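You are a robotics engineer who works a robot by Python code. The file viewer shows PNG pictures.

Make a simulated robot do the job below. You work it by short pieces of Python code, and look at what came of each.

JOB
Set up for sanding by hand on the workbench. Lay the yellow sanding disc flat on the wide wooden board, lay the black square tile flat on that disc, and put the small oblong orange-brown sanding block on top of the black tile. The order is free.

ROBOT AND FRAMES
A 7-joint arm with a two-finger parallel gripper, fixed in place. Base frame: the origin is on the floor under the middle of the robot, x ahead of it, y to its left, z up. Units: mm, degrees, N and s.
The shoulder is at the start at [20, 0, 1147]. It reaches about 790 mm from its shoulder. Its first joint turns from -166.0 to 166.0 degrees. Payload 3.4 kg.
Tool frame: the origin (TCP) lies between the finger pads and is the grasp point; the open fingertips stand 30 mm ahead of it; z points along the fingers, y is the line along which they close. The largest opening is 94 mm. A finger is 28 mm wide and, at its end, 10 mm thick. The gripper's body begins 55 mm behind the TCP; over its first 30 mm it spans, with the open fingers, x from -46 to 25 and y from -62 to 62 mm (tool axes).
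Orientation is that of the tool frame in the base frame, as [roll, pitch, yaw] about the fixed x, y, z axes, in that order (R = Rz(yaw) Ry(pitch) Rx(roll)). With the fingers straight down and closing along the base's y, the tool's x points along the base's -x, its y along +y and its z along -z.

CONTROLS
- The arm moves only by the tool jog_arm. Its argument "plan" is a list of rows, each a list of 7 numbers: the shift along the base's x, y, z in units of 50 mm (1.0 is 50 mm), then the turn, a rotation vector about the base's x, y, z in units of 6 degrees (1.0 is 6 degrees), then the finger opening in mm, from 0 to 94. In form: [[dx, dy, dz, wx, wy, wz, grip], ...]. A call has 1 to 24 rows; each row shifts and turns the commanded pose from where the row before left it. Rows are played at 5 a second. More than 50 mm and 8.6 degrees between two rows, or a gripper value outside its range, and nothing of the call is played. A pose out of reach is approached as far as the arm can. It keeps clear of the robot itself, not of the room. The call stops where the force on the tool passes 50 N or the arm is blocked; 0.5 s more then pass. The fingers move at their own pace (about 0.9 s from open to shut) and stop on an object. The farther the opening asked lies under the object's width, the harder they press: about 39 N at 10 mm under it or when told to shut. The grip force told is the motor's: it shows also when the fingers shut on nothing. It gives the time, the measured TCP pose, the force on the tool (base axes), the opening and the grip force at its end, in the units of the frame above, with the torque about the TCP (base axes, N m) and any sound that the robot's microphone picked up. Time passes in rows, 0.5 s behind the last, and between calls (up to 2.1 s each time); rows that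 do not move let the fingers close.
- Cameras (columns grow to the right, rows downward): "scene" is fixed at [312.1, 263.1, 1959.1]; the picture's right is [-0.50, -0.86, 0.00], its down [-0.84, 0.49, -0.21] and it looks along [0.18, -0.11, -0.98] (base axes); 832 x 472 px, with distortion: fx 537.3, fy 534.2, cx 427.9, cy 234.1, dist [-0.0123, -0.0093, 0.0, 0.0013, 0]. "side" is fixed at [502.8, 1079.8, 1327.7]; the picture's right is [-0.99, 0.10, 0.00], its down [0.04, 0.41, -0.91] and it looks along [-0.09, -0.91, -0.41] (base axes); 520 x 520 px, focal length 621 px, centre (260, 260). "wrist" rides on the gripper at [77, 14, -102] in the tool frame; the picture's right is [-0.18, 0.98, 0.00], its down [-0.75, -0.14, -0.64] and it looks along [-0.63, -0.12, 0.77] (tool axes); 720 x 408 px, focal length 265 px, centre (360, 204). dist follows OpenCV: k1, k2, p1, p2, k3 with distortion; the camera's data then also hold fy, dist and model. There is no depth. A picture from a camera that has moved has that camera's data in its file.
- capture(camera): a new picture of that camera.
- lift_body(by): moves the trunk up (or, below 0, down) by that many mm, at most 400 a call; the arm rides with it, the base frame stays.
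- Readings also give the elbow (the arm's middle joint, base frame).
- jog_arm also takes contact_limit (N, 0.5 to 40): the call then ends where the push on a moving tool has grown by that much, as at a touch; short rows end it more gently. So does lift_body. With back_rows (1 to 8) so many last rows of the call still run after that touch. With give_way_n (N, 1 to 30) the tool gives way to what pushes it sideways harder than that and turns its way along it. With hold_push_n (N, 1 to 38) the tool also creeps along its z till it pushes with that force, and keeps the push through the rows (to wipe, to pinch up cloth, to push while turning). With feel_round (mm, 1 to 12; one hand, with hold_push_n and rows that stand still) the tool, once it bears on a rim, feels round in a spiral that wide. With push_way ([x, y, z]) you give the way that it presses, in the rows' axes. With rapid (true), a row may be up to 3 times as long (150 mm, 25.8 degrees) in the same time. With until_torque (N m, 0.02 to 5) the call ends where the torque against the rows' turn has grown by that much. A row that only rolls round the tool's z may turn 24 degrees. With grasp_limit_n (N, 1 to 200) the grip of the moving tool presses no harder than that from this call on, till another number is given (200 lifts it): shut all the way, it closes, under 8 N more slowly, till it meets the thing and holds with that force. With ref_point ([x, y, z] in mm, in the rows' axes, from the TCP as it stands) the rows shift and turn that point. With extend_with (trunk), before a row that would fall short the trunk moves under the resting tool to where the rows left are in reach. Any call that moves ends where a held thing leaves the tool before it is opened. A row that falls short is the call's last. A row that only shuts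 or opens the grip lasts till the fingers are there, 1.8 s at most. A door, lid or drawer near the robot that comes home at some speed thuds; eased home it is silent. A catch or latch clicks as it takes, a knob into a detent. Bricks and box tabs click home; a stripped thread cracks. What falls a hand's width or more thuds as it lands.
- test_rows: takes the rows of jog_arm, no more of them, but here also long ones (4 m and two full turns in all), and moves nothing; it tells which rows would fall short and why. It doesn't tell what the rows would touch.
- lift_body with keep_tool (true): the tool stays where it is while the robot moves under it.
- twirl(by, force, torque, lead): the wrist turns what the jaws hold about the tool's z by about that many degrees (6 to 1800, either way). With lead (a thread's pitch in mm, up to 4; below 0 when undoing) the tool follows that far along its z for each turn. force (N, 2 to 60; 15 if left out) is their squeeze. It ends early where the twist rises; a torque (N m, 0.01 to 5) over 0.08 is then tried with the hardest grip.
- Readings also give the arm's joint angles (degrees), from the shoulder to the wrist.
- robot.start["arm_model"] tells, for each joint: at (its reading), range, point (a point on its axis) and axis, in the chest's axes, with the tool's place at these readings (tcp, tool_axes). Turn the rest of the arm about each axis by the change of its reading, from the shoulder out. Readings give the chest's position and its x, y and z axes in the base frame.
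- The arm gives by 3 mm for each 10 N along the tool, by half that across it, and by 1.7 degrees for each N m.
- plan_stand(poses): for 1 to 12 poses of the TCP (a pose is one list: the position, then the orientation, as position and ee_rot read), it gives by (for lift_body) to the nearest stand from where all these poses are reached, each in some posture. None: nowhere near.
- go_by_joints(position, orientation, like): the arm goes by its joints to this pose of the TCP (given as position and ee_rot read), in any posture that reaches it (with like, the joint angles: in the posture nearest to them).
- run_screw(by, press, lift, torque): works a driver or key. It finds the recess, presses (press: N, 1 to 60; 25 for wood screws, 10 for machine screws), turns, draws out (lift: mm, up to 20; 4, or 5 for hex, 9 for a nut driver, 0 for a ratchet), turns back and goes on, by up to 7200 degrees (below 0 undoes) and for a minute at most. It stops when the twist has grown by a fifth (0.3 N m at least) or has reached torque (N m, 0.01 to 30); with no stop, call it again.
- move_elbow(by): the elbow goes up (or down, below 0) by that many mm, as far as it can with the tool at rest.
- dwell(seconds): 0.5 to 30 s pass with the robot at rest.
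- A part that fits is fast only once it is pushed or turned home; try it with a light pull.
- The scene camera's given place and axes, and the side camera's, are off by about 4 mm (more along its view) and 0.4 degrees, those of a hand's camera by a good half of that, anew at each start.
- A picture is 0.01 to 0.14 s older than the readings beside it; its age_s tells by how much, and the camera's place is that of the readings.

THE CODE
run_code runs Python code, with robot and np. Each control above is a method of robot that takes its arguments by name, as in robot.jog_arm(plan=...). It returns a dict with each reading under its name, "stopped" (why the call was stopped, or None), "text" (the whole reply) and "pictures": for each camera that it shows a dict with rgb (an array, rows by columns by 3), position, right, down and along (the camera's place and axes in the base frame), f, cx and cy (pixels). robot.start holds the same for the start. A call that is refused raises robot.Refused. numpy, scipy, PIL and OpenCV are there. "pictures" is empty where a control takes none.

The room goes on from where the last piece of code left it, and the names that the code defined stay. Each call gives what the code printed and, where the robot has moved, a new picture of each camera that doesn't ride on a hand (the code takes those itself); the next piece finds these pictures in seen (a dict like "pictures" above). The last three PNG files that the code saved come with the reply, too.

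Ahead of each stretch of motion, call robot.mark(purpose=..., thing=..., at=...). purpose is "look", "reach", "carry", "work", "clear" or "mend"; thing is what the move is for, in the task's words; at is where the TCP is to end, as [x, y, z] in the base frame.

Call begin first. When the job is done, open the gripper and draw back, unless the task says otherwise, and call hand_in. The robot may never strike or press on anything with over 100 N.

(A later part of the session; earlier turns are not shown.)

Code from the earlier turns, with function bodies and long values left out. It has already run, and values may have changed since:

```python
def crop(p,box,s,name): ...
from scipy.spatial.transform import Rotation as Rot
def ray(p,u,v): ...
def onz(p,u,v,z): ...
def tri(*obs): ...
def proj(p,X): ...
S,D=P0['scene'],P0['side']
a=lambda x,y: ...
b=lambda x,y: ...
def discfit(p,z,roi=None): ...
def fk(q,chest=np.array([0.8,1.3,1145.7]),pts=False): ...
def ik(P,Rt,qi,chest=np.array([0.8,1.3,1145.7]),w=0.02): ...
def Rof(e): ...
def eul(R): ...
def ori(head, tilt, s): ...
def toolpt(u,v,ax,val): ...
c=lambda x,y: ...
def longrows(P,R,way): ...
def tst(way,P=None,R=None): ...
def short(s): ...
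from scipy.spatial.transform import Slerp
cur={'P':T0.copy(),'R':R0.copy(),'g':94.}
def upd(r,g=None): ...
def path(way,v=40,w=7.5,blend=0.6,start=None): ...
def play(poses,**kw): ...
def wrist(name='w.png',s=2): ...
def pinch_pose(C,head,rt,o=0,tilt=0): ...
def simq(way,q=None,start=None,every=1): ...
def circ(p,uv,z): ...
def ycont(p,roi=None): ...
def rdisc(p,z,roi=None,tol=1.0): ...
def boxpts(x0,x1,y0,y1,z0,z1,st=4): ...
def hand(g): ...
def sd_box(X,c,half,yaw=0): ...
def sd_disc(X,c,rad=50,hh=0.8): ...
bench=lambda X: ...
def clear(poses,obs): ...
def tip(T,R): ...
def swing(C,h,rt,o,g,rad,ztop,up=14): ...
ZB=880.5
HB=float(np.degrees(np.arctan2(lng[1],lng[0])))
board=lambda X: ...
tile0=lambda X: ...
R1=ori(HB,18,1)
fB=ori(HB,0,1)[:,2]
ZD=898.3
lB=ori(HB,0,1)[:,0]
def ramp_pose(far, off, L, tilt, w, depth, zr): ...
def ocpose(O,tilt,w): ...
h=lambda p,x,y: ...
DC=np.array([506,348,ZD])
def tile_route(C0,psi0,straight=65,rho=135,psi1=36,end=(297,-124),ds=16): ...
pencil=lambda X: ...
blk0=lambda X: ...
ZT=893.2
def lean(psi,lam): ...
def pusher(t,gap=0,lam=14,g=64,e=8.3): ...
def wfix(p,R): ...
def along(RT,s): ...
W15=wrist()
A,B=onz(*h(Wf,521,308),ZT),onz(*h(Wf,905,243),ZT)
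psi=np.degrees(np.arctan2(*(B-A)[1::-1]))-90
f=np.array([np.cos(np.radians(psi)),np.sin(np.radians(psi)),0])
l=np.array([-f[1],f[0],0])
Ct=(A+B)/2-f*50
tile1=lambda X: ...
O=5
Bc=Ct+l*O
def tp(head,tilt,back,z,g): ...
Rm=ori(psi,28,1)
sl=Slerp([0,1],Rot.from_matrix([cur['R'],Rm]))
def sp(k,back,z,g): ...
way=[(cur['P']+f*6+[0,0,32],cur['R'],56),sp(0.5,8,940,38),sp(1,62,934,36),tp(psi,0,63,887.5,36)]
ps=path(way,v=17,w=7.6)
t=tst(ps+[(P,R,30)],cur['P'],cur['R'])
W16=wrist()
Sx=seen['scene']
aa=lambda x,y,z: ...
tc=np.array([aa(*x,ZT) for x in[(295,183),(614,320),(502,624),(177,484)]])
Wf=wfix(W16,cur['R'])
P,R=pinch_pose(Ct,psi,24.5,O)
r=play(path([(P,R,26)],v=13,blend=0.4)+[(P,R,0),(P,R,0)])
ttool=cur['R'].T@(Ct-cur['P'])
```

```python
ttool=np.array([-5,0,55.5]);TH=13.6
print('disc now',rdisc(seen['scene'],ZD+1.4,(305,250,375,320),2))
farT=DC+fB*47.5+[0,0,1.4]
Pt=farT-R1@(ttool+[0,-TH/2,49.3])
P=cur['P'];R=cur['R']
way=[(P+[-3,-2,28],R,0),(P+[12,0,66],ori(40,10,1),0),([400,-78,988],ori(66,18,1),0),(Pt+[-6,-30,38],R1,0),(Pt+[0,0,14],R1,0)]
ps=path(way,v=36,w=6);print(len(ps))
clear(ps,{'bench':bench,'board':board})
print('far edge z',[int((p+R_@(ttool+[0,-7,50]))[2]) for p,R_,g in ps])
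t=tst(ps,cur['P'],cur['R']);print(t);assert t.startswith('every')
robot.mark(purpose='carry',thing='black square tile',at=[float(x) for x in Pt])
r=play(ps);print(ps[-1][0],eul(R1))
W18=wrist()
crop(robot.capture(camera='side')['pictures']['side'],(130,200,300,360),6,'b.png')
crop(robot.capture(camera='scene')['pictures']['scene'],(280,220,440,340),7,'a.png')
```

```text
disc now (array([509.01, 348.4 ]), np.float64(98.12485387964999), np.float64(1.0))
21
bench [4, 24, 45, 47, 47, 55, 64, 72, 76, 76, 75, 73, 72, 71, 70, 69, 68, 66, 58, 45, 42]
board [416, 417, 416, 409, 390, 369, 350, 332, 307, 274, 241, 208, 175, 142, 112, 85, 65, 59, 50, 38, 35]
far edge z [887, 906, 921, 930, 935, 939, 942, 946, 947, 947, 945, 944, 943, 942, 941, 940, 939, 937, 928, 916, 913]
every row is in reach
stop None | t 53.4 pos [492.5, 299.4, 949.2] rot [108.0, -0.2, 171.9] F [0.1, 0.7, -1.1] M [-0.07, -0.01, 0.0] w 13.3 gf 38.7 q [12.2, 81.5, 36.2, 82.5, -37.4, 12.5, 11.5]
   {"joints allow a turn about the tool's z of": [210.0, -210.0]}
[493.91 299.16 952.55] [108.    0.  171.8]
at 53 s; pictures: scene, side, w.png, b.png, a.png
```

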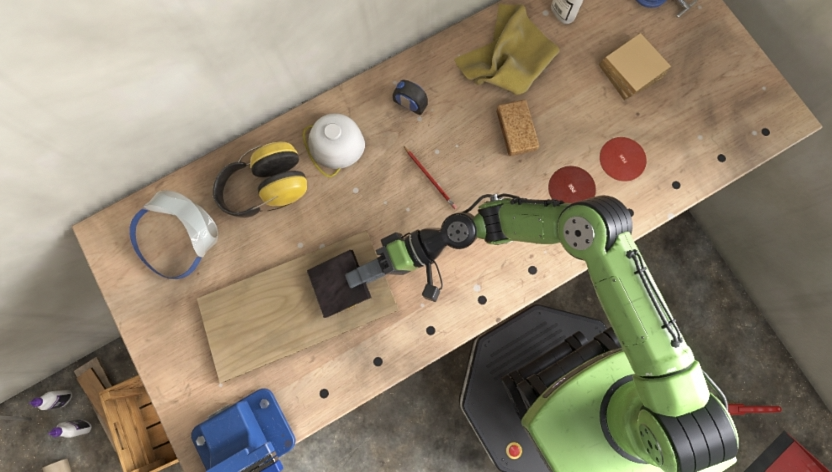

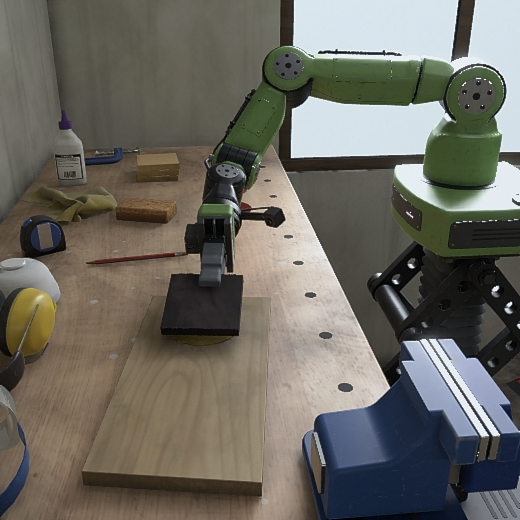

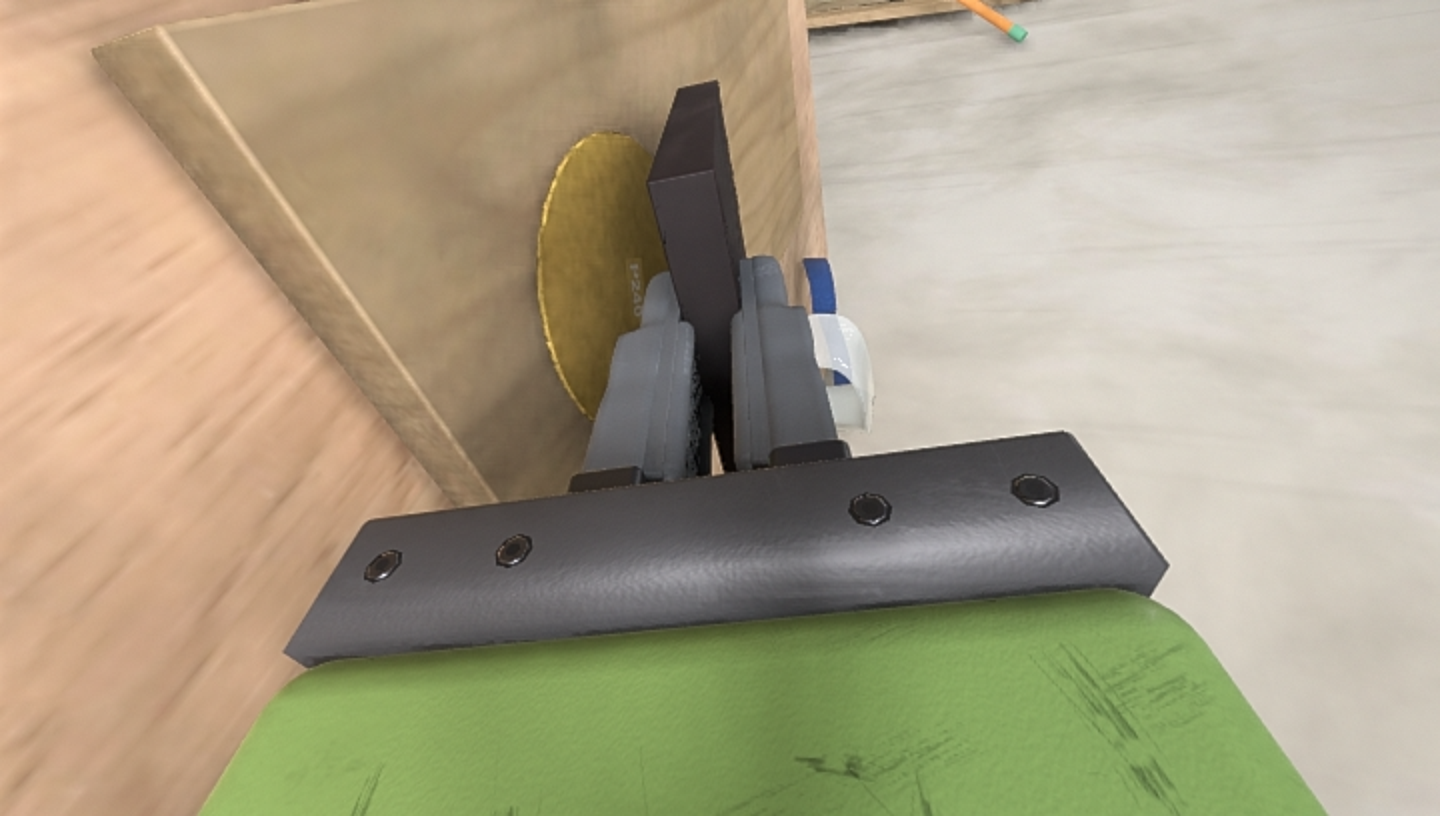

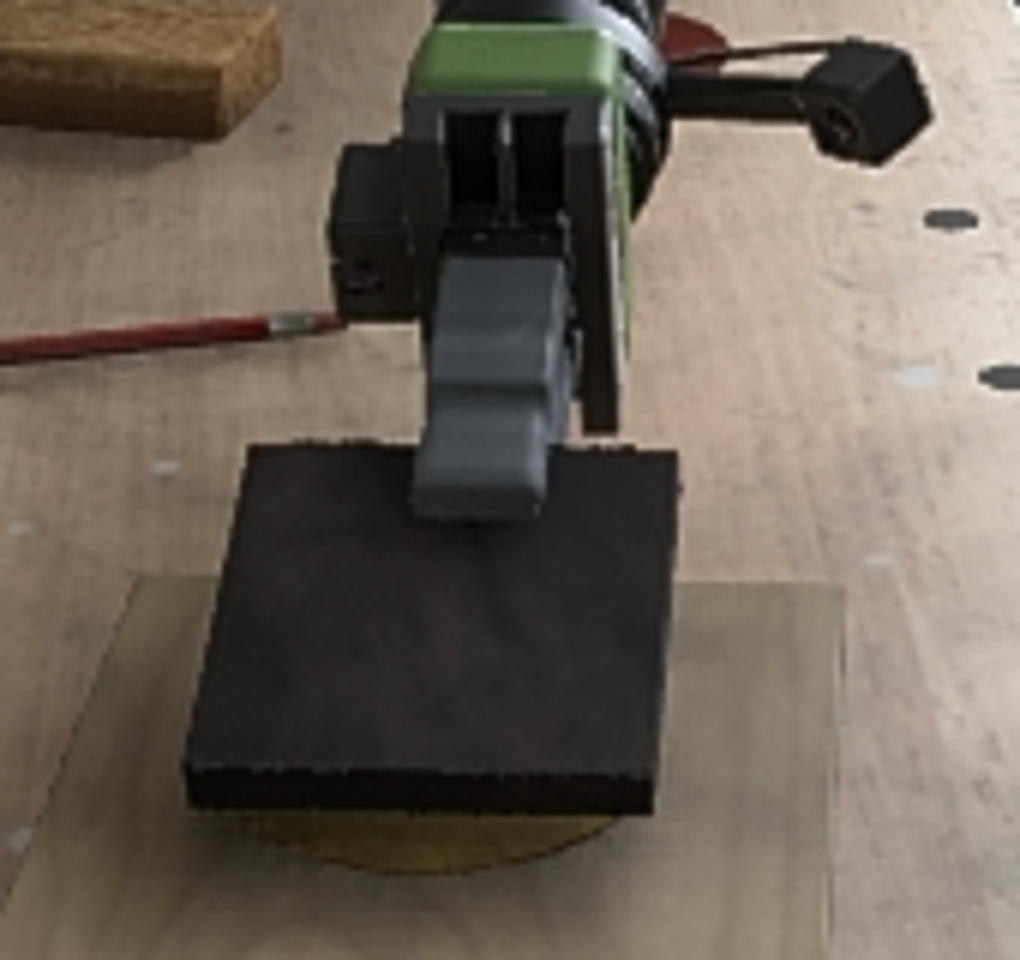

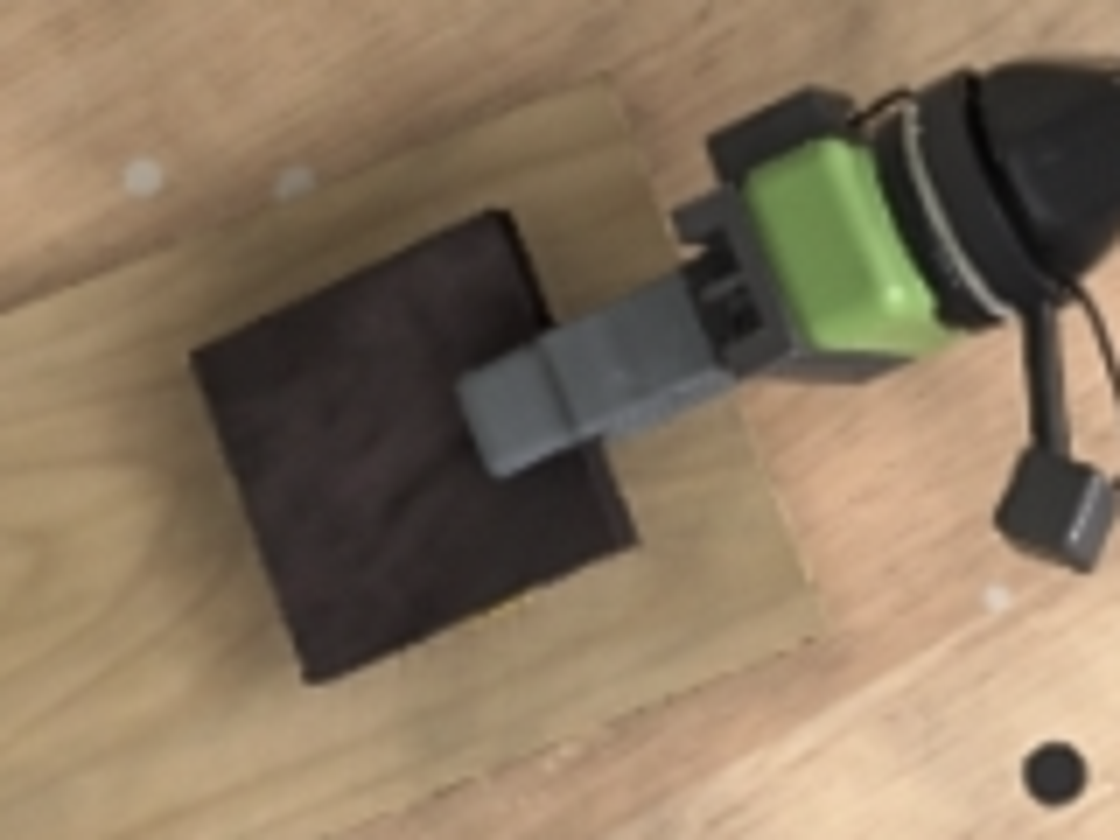

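```python
Dx=seen['side'];bb=lambda x,y,z:onz(Dx,130+x/6-.5,200+y/6-.5,z)
fe=cur['P']+cur['R']@(ttool+[0,-TH/2,49.3]);print('model far edge',fe)
e1,e2=bb(187,807,fe[2]),bb(653,815,fe[2]);m=(e1+e2)/2
dcs=np.array([505.84,345,0]);print('side cam',e1,e2,'along',(m-dcs)@fB,'across',(m-dcs)@lB)
r=play([(cur['P']+[0,0,-z],cur['R'],0) for z in (4,8,10,11.2,12.4,13.6,14.8,16)],contact_limit=1.8)
print('far edge',cur['P']+cur['R']@(ttool+[0,-TH/2,49.3]))
W19=wrist()
crop(robot.capture(camera='side')['pictures']['side'],(130,200,300,360),6,'b.png')
```

```text
model far edge [511.06 395.31 910.33]
side cam [560.46 379.76 910.33] [460.96 393.19 910.33] along 41.74428008928624 across 1.0959287908894635
stop stopped in row 8: the force on the tool changed by as much as was asked; the commanded pose now lies on the row's line, as far along as the tool got | t 55.5 pos [493.6, 298.9, 938.9] rot [107.7, 0.0, 172.0] F [-0.4, -1.1, -1.2] M [-0.05, 0.01, -0.05] w 13.3 gf 38.7 q [11.8, 83.3, 35.9, 81.1, -37.7, 12.6, 10.7]
   {"joints allow a turn about the tool's z of": [210.0, -210.0], 'stopped in row 8': "the force on the tool changed by as much as was asked; the commanded pose now lies on the row's line, as far along as the tool got"}
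far edge [512.16 395.02 900.56]
at 55 s; pictures: scene, side, w.png, b.png
```

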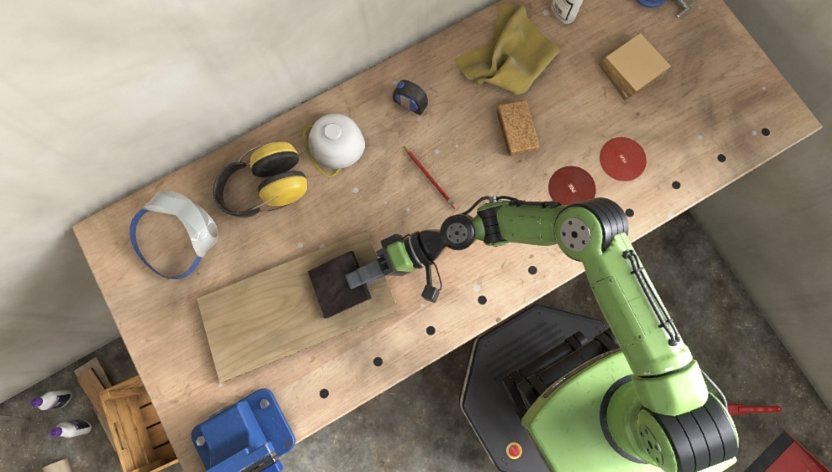

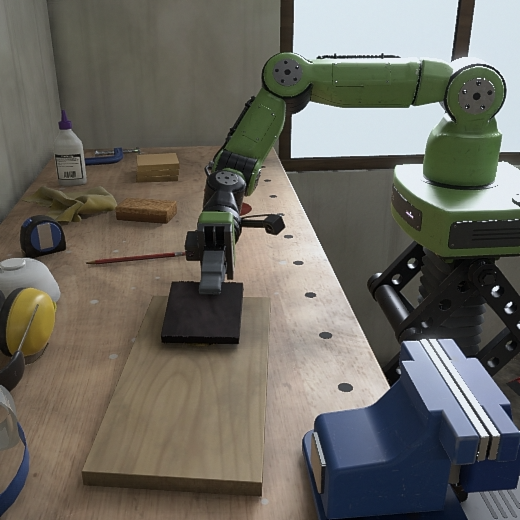

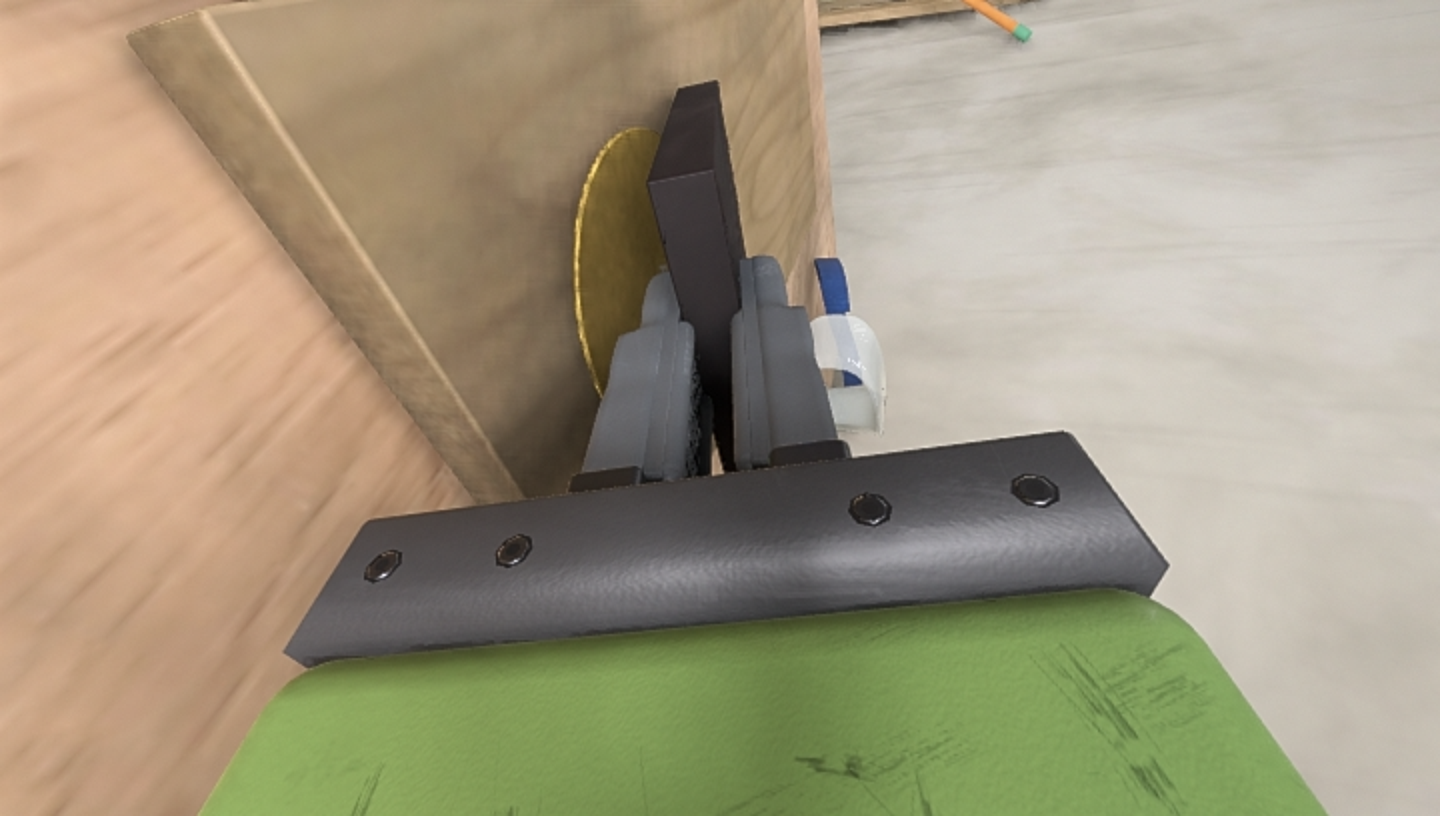

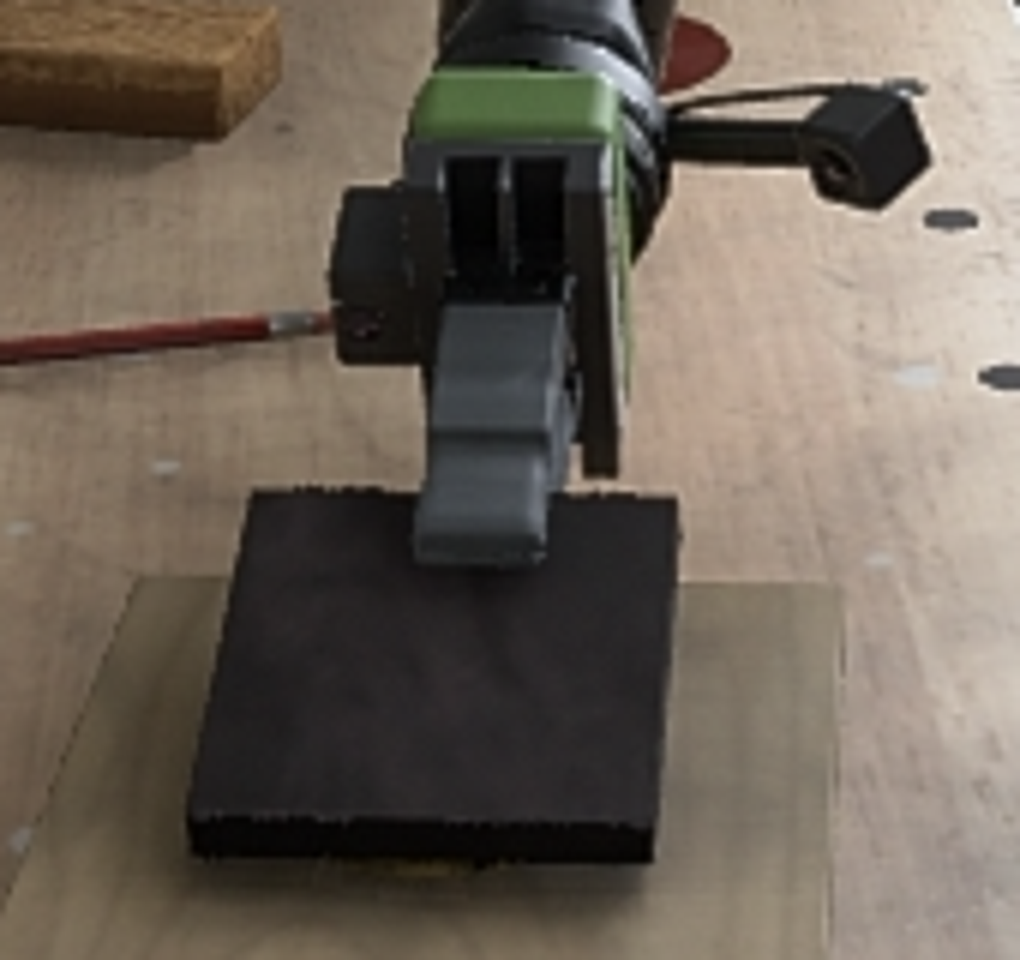

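```python
farT=cur['P']+cur['R']@(ttool+[0,-TH/2,49.3]);farT[2]=900.
p0=(cur['P'],cur['R'],34)
way=[ramp_pose(farT,5,98.6,31,34,24,24.5),ramp_pose(farT,5,98.6,44,34,24,27)]
ps=[p0]+path(way,v=10,w=6,start=p0,blend=0.4)
clear(ps,{'bench':bench,'disc':lambda X:sd_disc(X,np.r_[DC[:2],899.2])})
robot.mark(purpose='carry',thing='black square tile',at=[float(x) for x in ps[-1][0]])
r=play(ps);print(ps[-1][0],'outer corner',cur['P']+cur['R']@[0,-r['width']/2-10,30])
W20=wrist()
crop(robot.capture(camera='side')['pictures']['side'],(130,200,300,360),6,'b.png')
```

```text
bench [23, 23, 22, 22, 22, 22, 22]
disc [4, 4, 3, 3, 3, 3, 3]
stop None | t 57.6 pos [494.9, 308.8, 942.4] rot [134.0, -0.1, 171.8] F [0.0, -0.2, -0.3] M [-0.01, 0.01, -0.02] w 34.2 gf 0.2 q [0.0, 67.1, 31.0, 81.7, -16.0, 18.1, 24.5]
   {"joints allow a turn about the tool's z of": [210.0, -240.0]}
[494.75 309.29 943.4 ] outer corner [495.22 311.54 902.07]
at 58 s; pictures: scene, side, w.png, b.png
```

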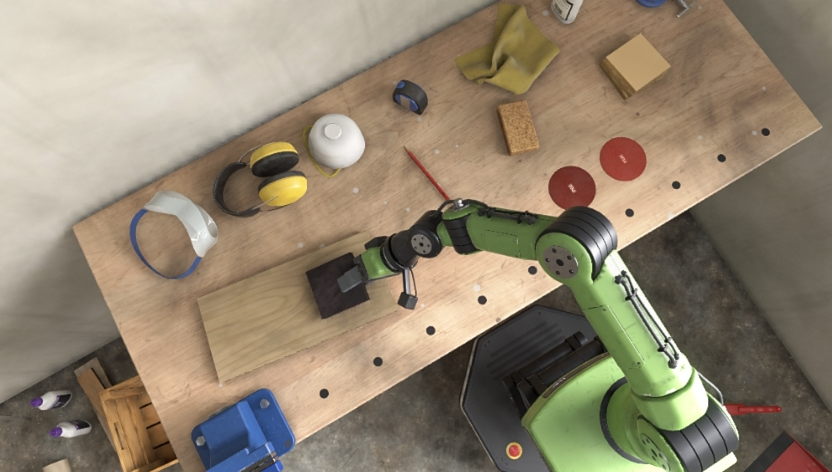

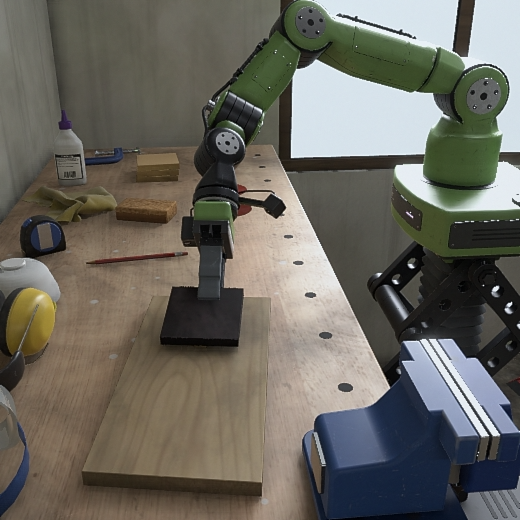

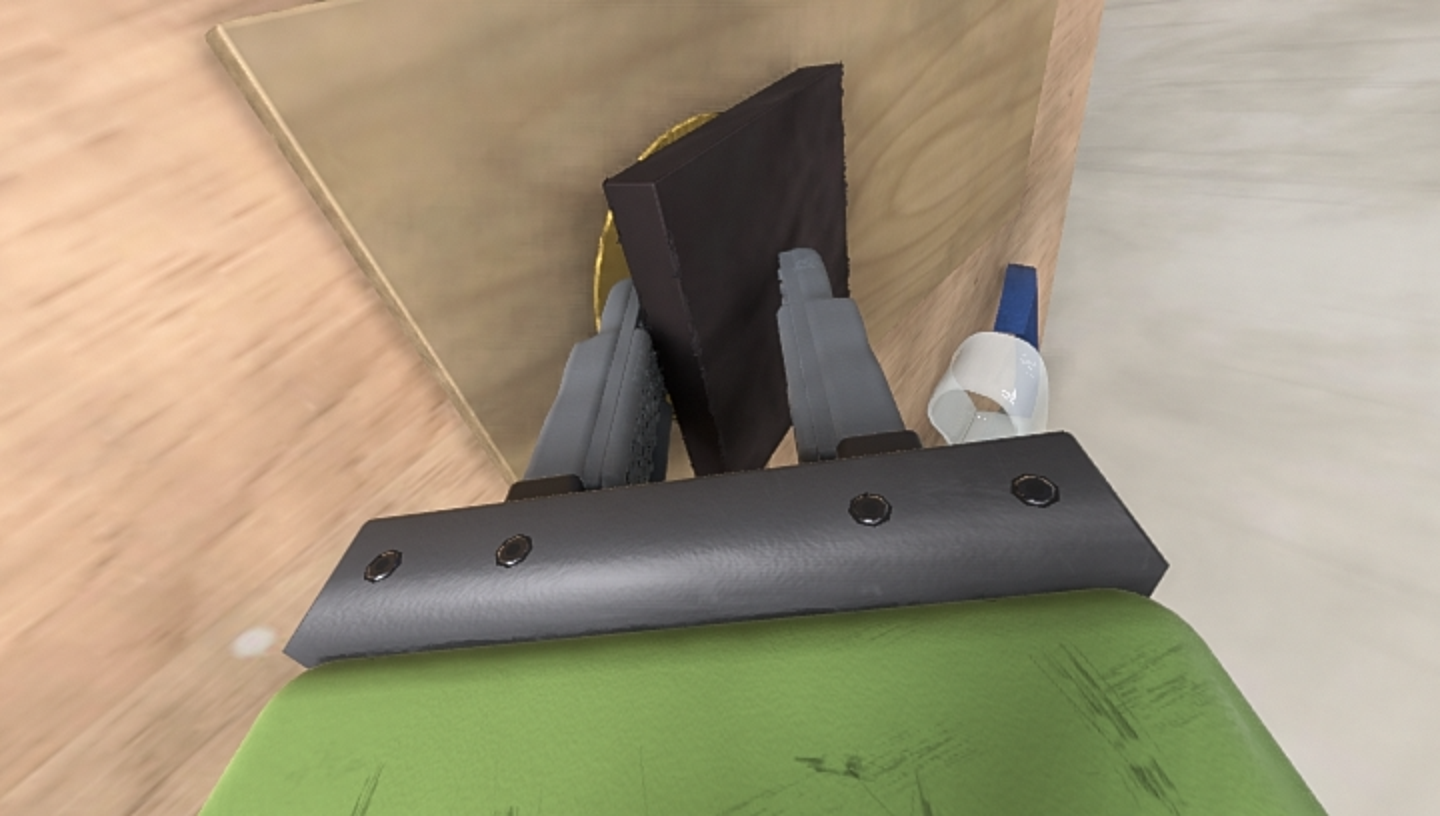

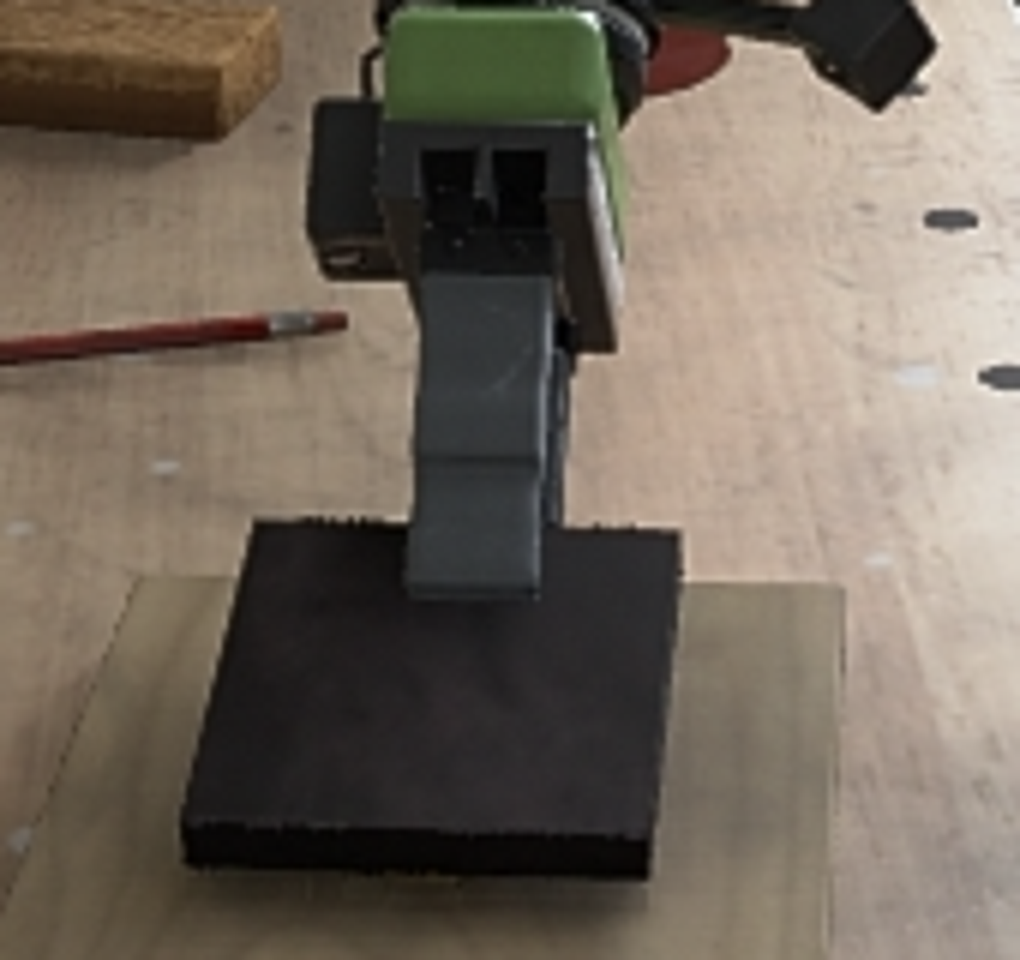

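```python
oc=np.array([0,-27,30.]);O_=cur['P']+cur['R']@oc
way=[ocpose(O_-fB*14,48,34),ocpose(O_-fB*32,52,34)]
robot.mark(purpose='clear',thing='black square tile',at=[float(x) for x in way[-1][0]])
r=play(path(way,v=5,w=4,blend=0.4));print('outer corner',cur['P']+cur['R']@oc)
W21=wrist()
crop(robot.capture(camera='side')['pictures']['side'],(130,220,300,370),6,'b.png')
crop(robot.capture(camera='scene')['pictures']['scene'],(280,220,440,340),7,'a.png')
```

```text
stop None | t 60.1 pos [490.5, 283.0, 943.7] rot [142.2, -0.2, 171.7] F [-0.3, 0.1, -0.5] M [-0.05, 0.0, -0.01] w 34.2 gf 0.0 q [-1.4, 62.7, 28.2, 83.3, -11.2, 22.4, 26.0]
   {"joints allow a turn about the tool's z of": [200.0, -240.0]}
outer corner [489.94 280.1  903.45]
at 60 s; pictures: scene, side, w.png, b.png, a.png
```

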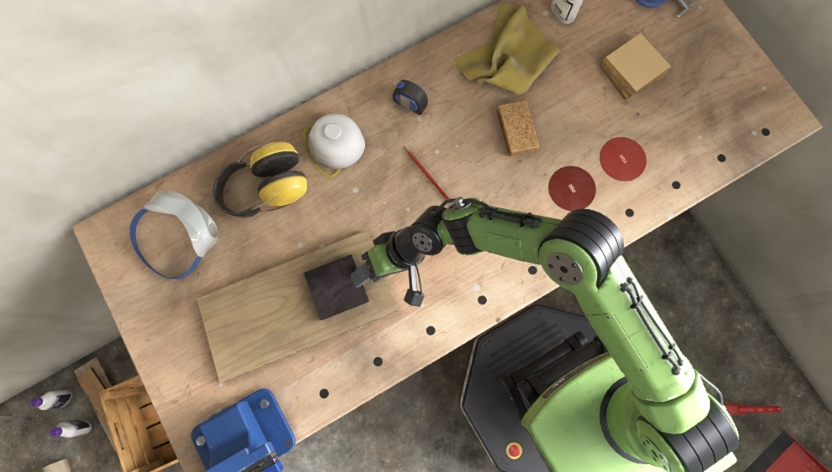

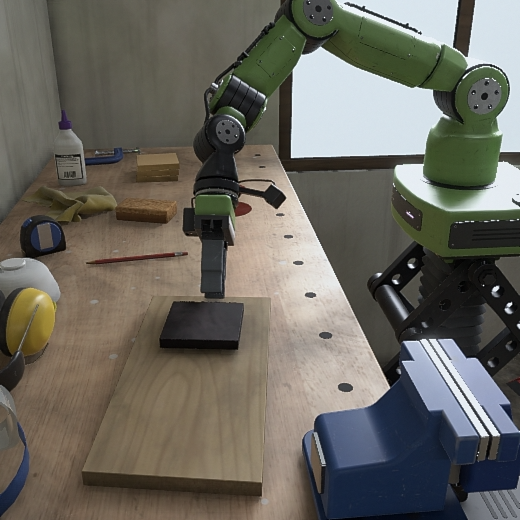

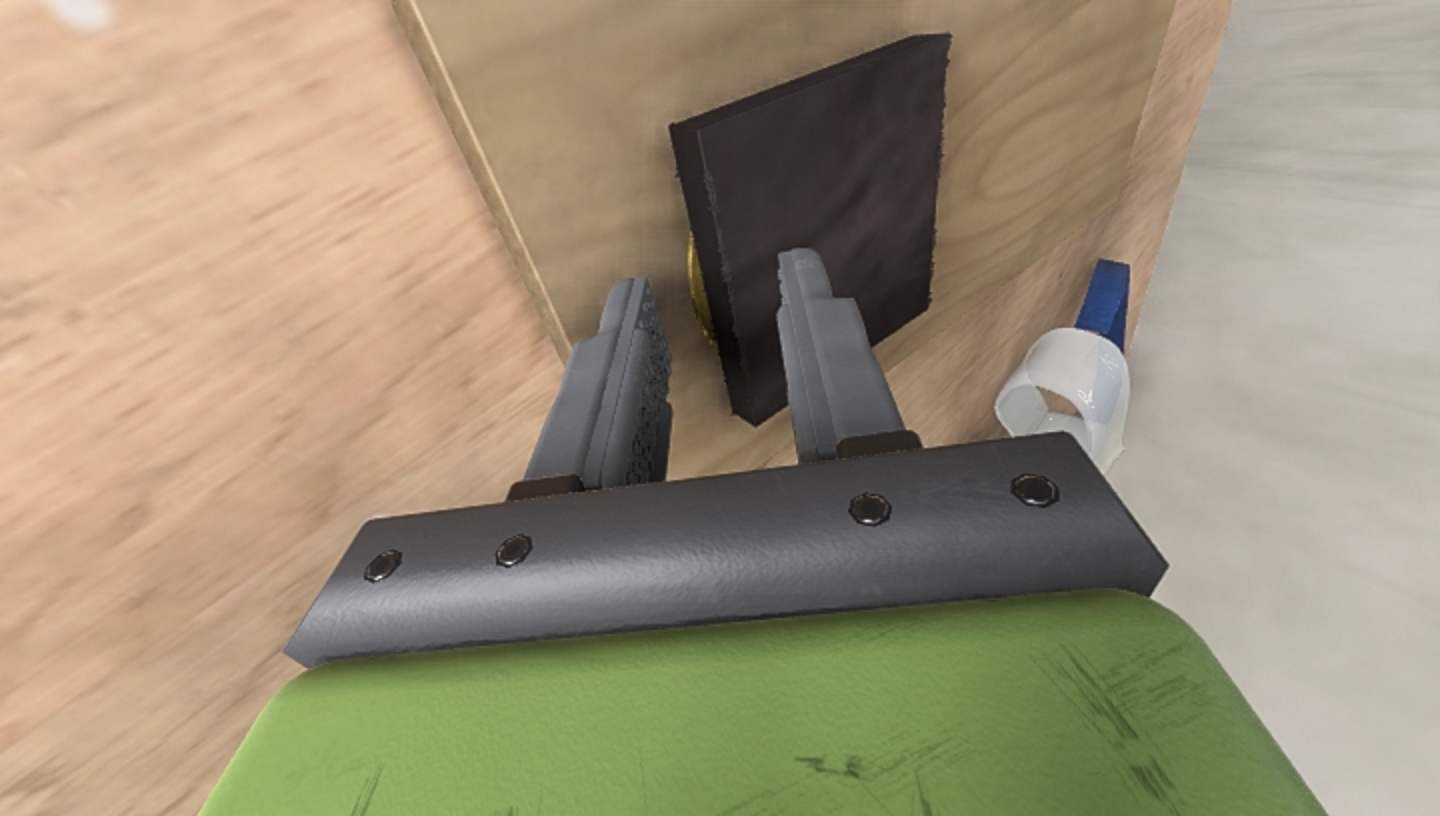

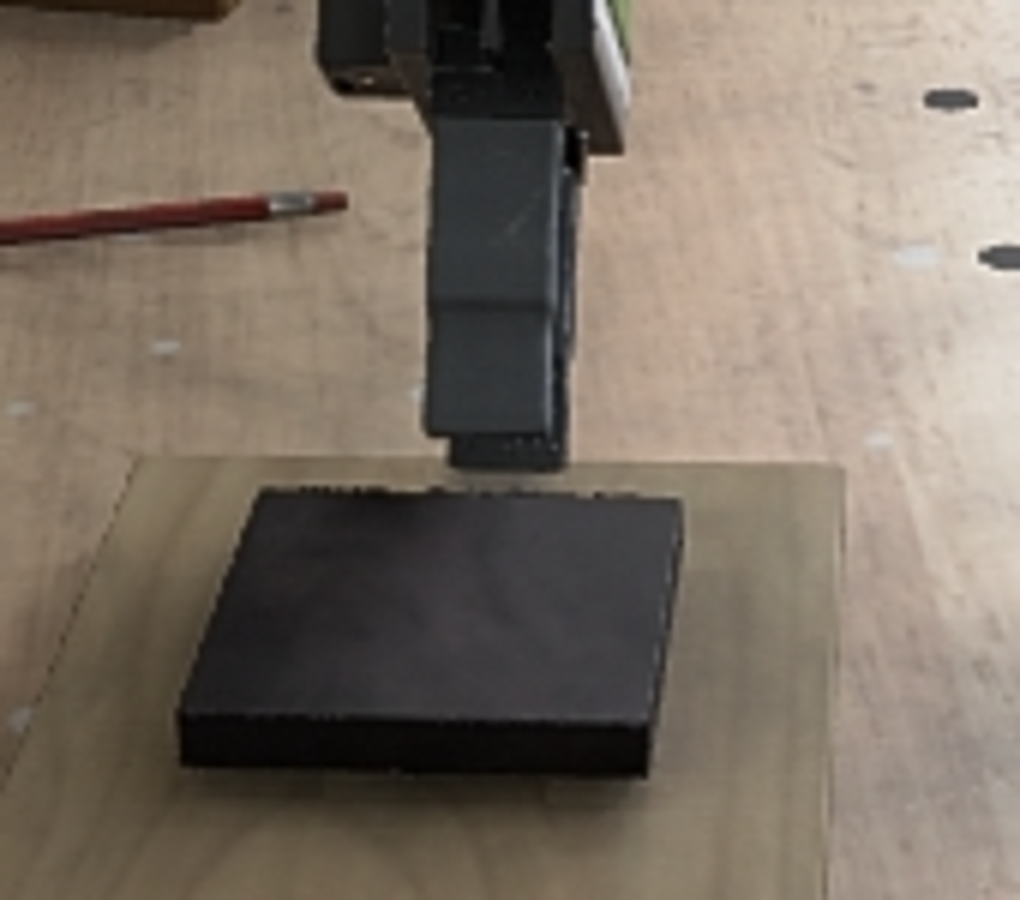

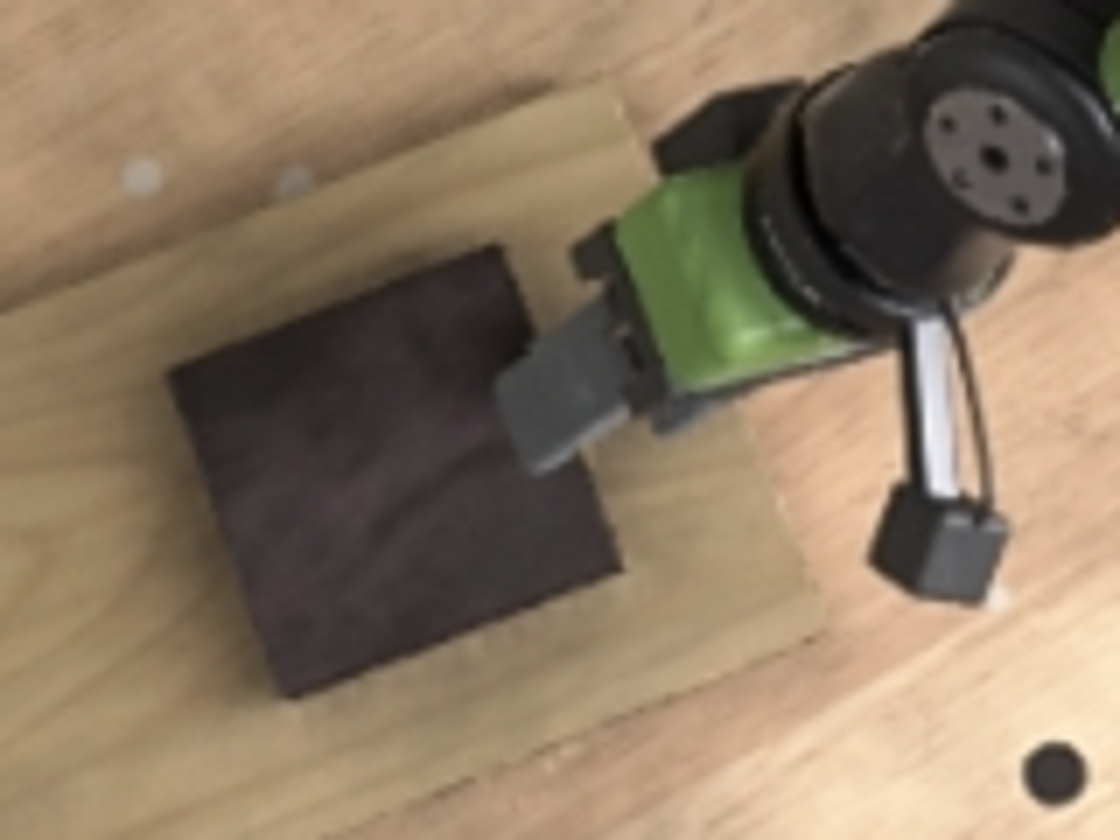

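```python
ZT2=913.4
Sx=seen['scene'];aa=lambda x,y,z:onz(Sx,280+x/7-0.5,220+y/7-0.5,z)
tc=np.array([aa(*x,ZT2) for x in[(165,373),(497,243),(621,568),(286,698)]]);print(tc,'centre',tc.mean(0),'disc was [509,348.4]')
Wf=wfix(W21,cur['R']);tw=np.array([onz(*h(Wf,*x),ZT2) for x in[(699,130),(951,34),(929,309),(756,427)]]);print(tw,tw.mean(0))
bk=np.array([onz(S,390+x/4-.5,80+y/4-.5,908.5) for x,y in[(434,102),(546,79),(599,269),(484,294)]]);print('block',bk,bk.mean(0))
B=onz(*b(436,415),ZB);o,d=ray(*b(436,355));print('block height',(o+d*(B[1]-o[1])/d[1])[2]-ZB)
print('cloth',onz(S,518,94,885),onz(S,480,84,885))
print('block unmoved',np.abs(Sx['rgb'][95:160,495:545].astype(int)-S['rgb'][95:160,495:545]).mean())
BC=np.array([613.5,-133,898.]);PB=-18.4
Rg=lean(PB,14);Pg=BC-Rg@[0,0,21]
print(Pg,'lowest',(Pg+Rg@[14,0,30])[2])
TC=np.r_[(tw.mean(0)[:2]+tc.mean(0)[:2]-[2.5,0])/2,ZT2]
tile2=lambda X:sd_box(X,TC-[0,0,7],np.array([50,50,7]),HB)
way=[(cur['P']+[0,-25,24],ori(82,58,1),40),(Pg+[-10,40,52],Rg,88),(Pg+[0,0,36],Rg,88)]
ps=path(way,v=42,w=7);print(len(ps))
clear(ps+[(Pg,Rg,88)],{'bench':bench,'board':board,'tile':tile2,'pencil':pencil,'block':blk0})
Rp=lean(HB-90,14);Pp=TC+[0,0,898-ZB]-Rp@[0,0,21]
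t=tst(way+[(Pg,Rg,88),(Pg+[0,0,50],Rg,0),(Pp+[0,0,25],Rp,0),(Pp,Rp,0),(Pp-Rp[:,2]*60,Rp,90)],cur['P'],cur['R']);print(t)
assert t.startswith('every')
robot.mark(purpose='reach',thing='orange-brown sanding block',at=[float(x) for x in Pg])
r=play(ps);print(ps[-1][0],eul(Rg))
W22=wrist()
```

```text
[[563.95 399.81 913.4 ]
 [549.6  301.47 913.4 ]
 [451.45 315.78 913.4 ]
 [466.6  412.96 913.4 ]] centre [507.9 357.5 913.4] disc was [509,348.4]
[[450.09 316.44 913.4 ]
 [465.06 415.6  913.4 ]
 [562.52 399.85 913.4 ]
 [547.59 301.8  913.4 ]] [506.31 358.42 913.4 ]
block [[ 676.24 -121.23  908.5 ]
 [ 657.58 -179.45  908.5 ]
 [ 553.08 -145.33  908.5 ]
 [ 571.47  -86.46  908.5 ]] [ 614.59 -133.12  908.5 ]
block height 25.53408566588621
cloth [ 684.55 -181.04  885.  ] [ 746.48 -122.29  885.  ]
block unmoved 1.1405128205128205
[ 608.68 -131.4   918.38] lowest 885.8804319251207
13
bench [26, 38, 44, 44, 45, 45, 47, 49, 51, 54, 51, 42, 40, 4]
board [8, 23, 53, 64, 86, 115, 148, 182, 220, 259, 294, 319, 323, 319]
tile [20, 38, 62, 90, 123, 158, 195, 234, 274, 312, 350, 375, 380, 373]
pencil [144, 139, 124, 90, 52, 37, 49, 54, 66, 95, 128, 152, 156, 147]
block [264, 264, 242, 210, 178, 146, 105, 63, 30, 25, 22, 16, 16, 11]
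every row is in reach
stop None | t 63.7 pos [608.9, -132.5, 955.1] rot [-179.9, 14.0, 161.8] F [-0.1, 0.4, 0.9] M [0.0, 0.0, -0.01] w 88.1 gf 0.1 q [11.5, 66.1, -1.3, 51.8, 0.6, 48.0, 5.8]
   {"joints allow a turn about the tool's z of": [210.0, -230.0]}
[ 608.68 -131.4   954.38] [180.   14.  161.6]
at 64 s; pictures: scene, side, w.png
```

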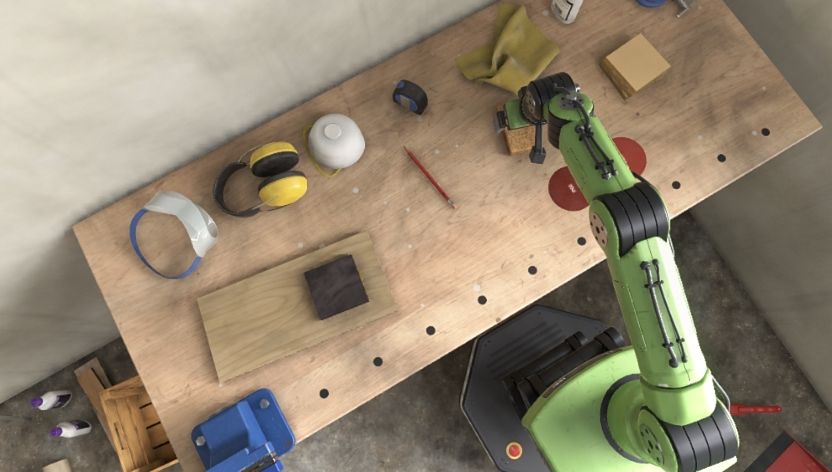

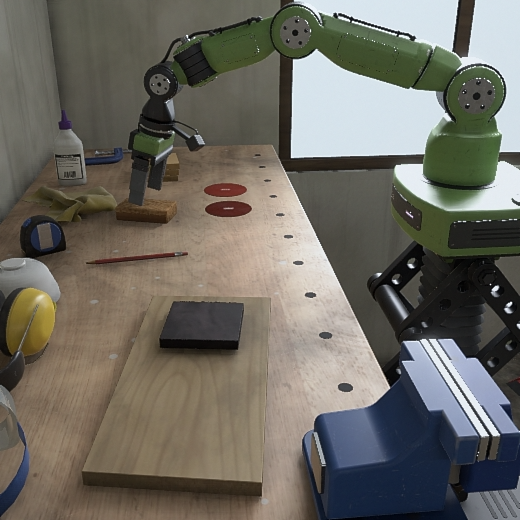

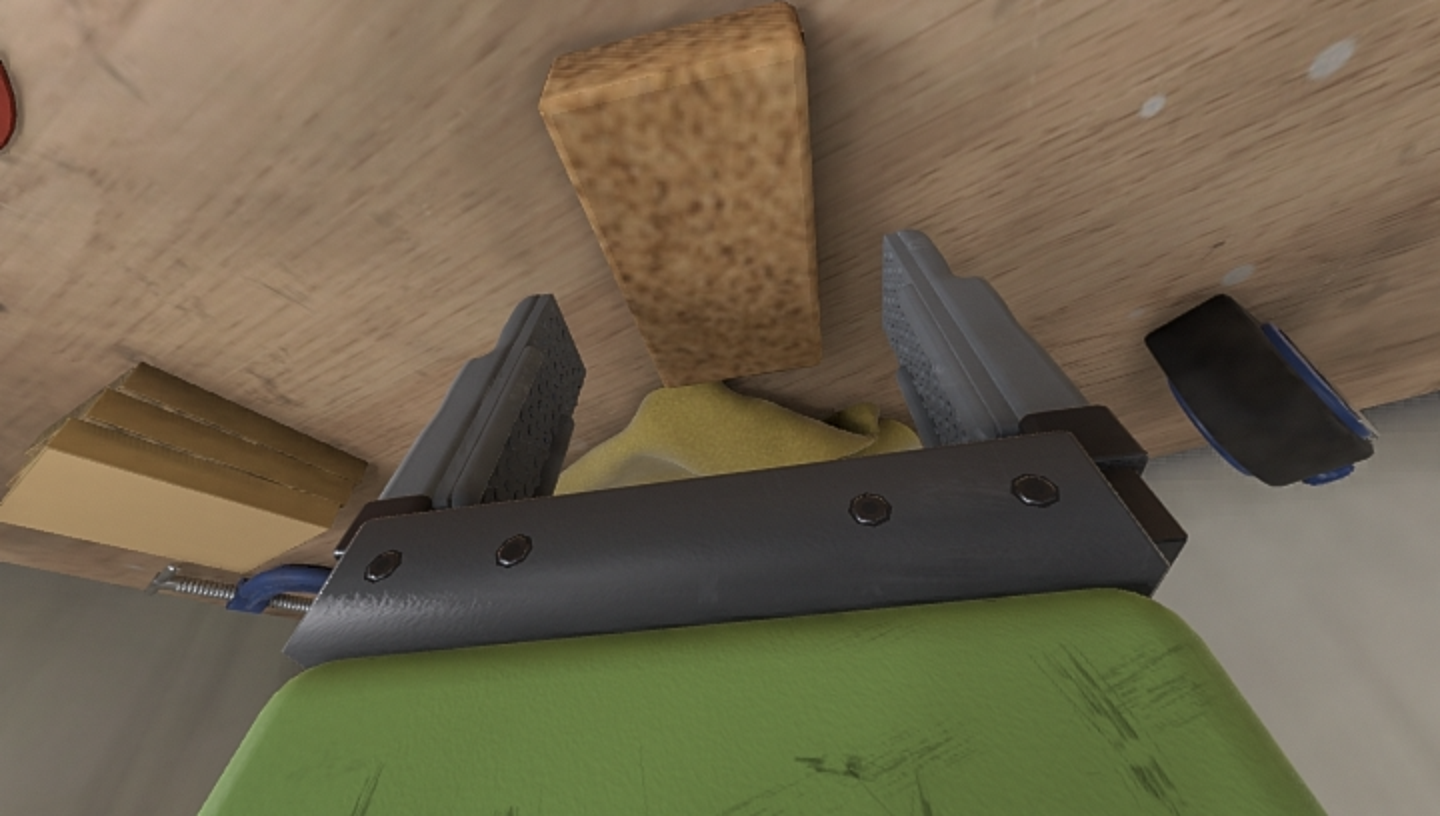

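```python
print('disc near rim beyond tile edge',[(onz(*h(Wf,*x),898.8)-tw[0])@fB for x in[(688,270),(692,300),(691,236),(716,346)]],[(onz(*h(Wf,*x),898.8)-tw.mean(0))@lB for x in[(691,236),(716,346)]])
Wb=wfix(W22,cur['R']);bw=np.array([onz(*h(Wb,*x),904.5) for x in[(539,108),(804,50),(821,364),(664,388)]]);print(bw,bw.mean(0))
ax=(bw[2]+bw[3]-bw[0]-bw[1]);print(np.degrees(np.arctan2(ax[1],ax[0])))
BC[:2]=(BC[:2]+bw.mean(0)[:2])/2;Pg=BC-Rg@[0,0,21]
assert np.linalg.norm(bw.mean(0)[:2]-BC[:2])<4
r=play(path([(Pg,Rg,84)],v=14,blend=0.4)+[(Pg,Rg,52),(Pg,Rg,52)],grasp_limit_n=20);print(Pg)
W23=wrist()
crop(robot.capture(camera='side')['pictures']['side'],(80,140,250,270),6,'b.png')
```

```text
disc near rim beyond tile edge [np.float64(-4.21545432326753), np.float64(-5.409110412216372), np.float64(-0.45267386252955694), np.float64(-0.6648457524316108)] [np.float64(19.85119741582164), np.float64(-19.58365924633026)]
[[ 554.61 -149.62  904.5 ]
 [ 574.15  -90.16  904.5 ]
 [ 677.89 -123.38  904.5 ]
 [ 658.83 -183.02  904.5 ]] [ 616.37 -136.54  904.5 ]
-17.761930325221247
stop None | t 66.8 pos [611.1, -131.7, 916.9] rot [179.7, 13.9, 161.2] F [-0.1, 0.1, 2.5] M [0.0, -0.04, -0.03] w 61.3 gf 17.8 q [11.7, 70.7, -1.0, 50.3, 0.8, 45.1, 6.3]
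   {'mean force': [0.84, 0.22, 2.71], "joints allow a turn about the tool's z of": [210.0, -230.0]}
[ 610.11 -133.17  918.38]
at 67 s; pictures: scene, side, w.png, b.png
```

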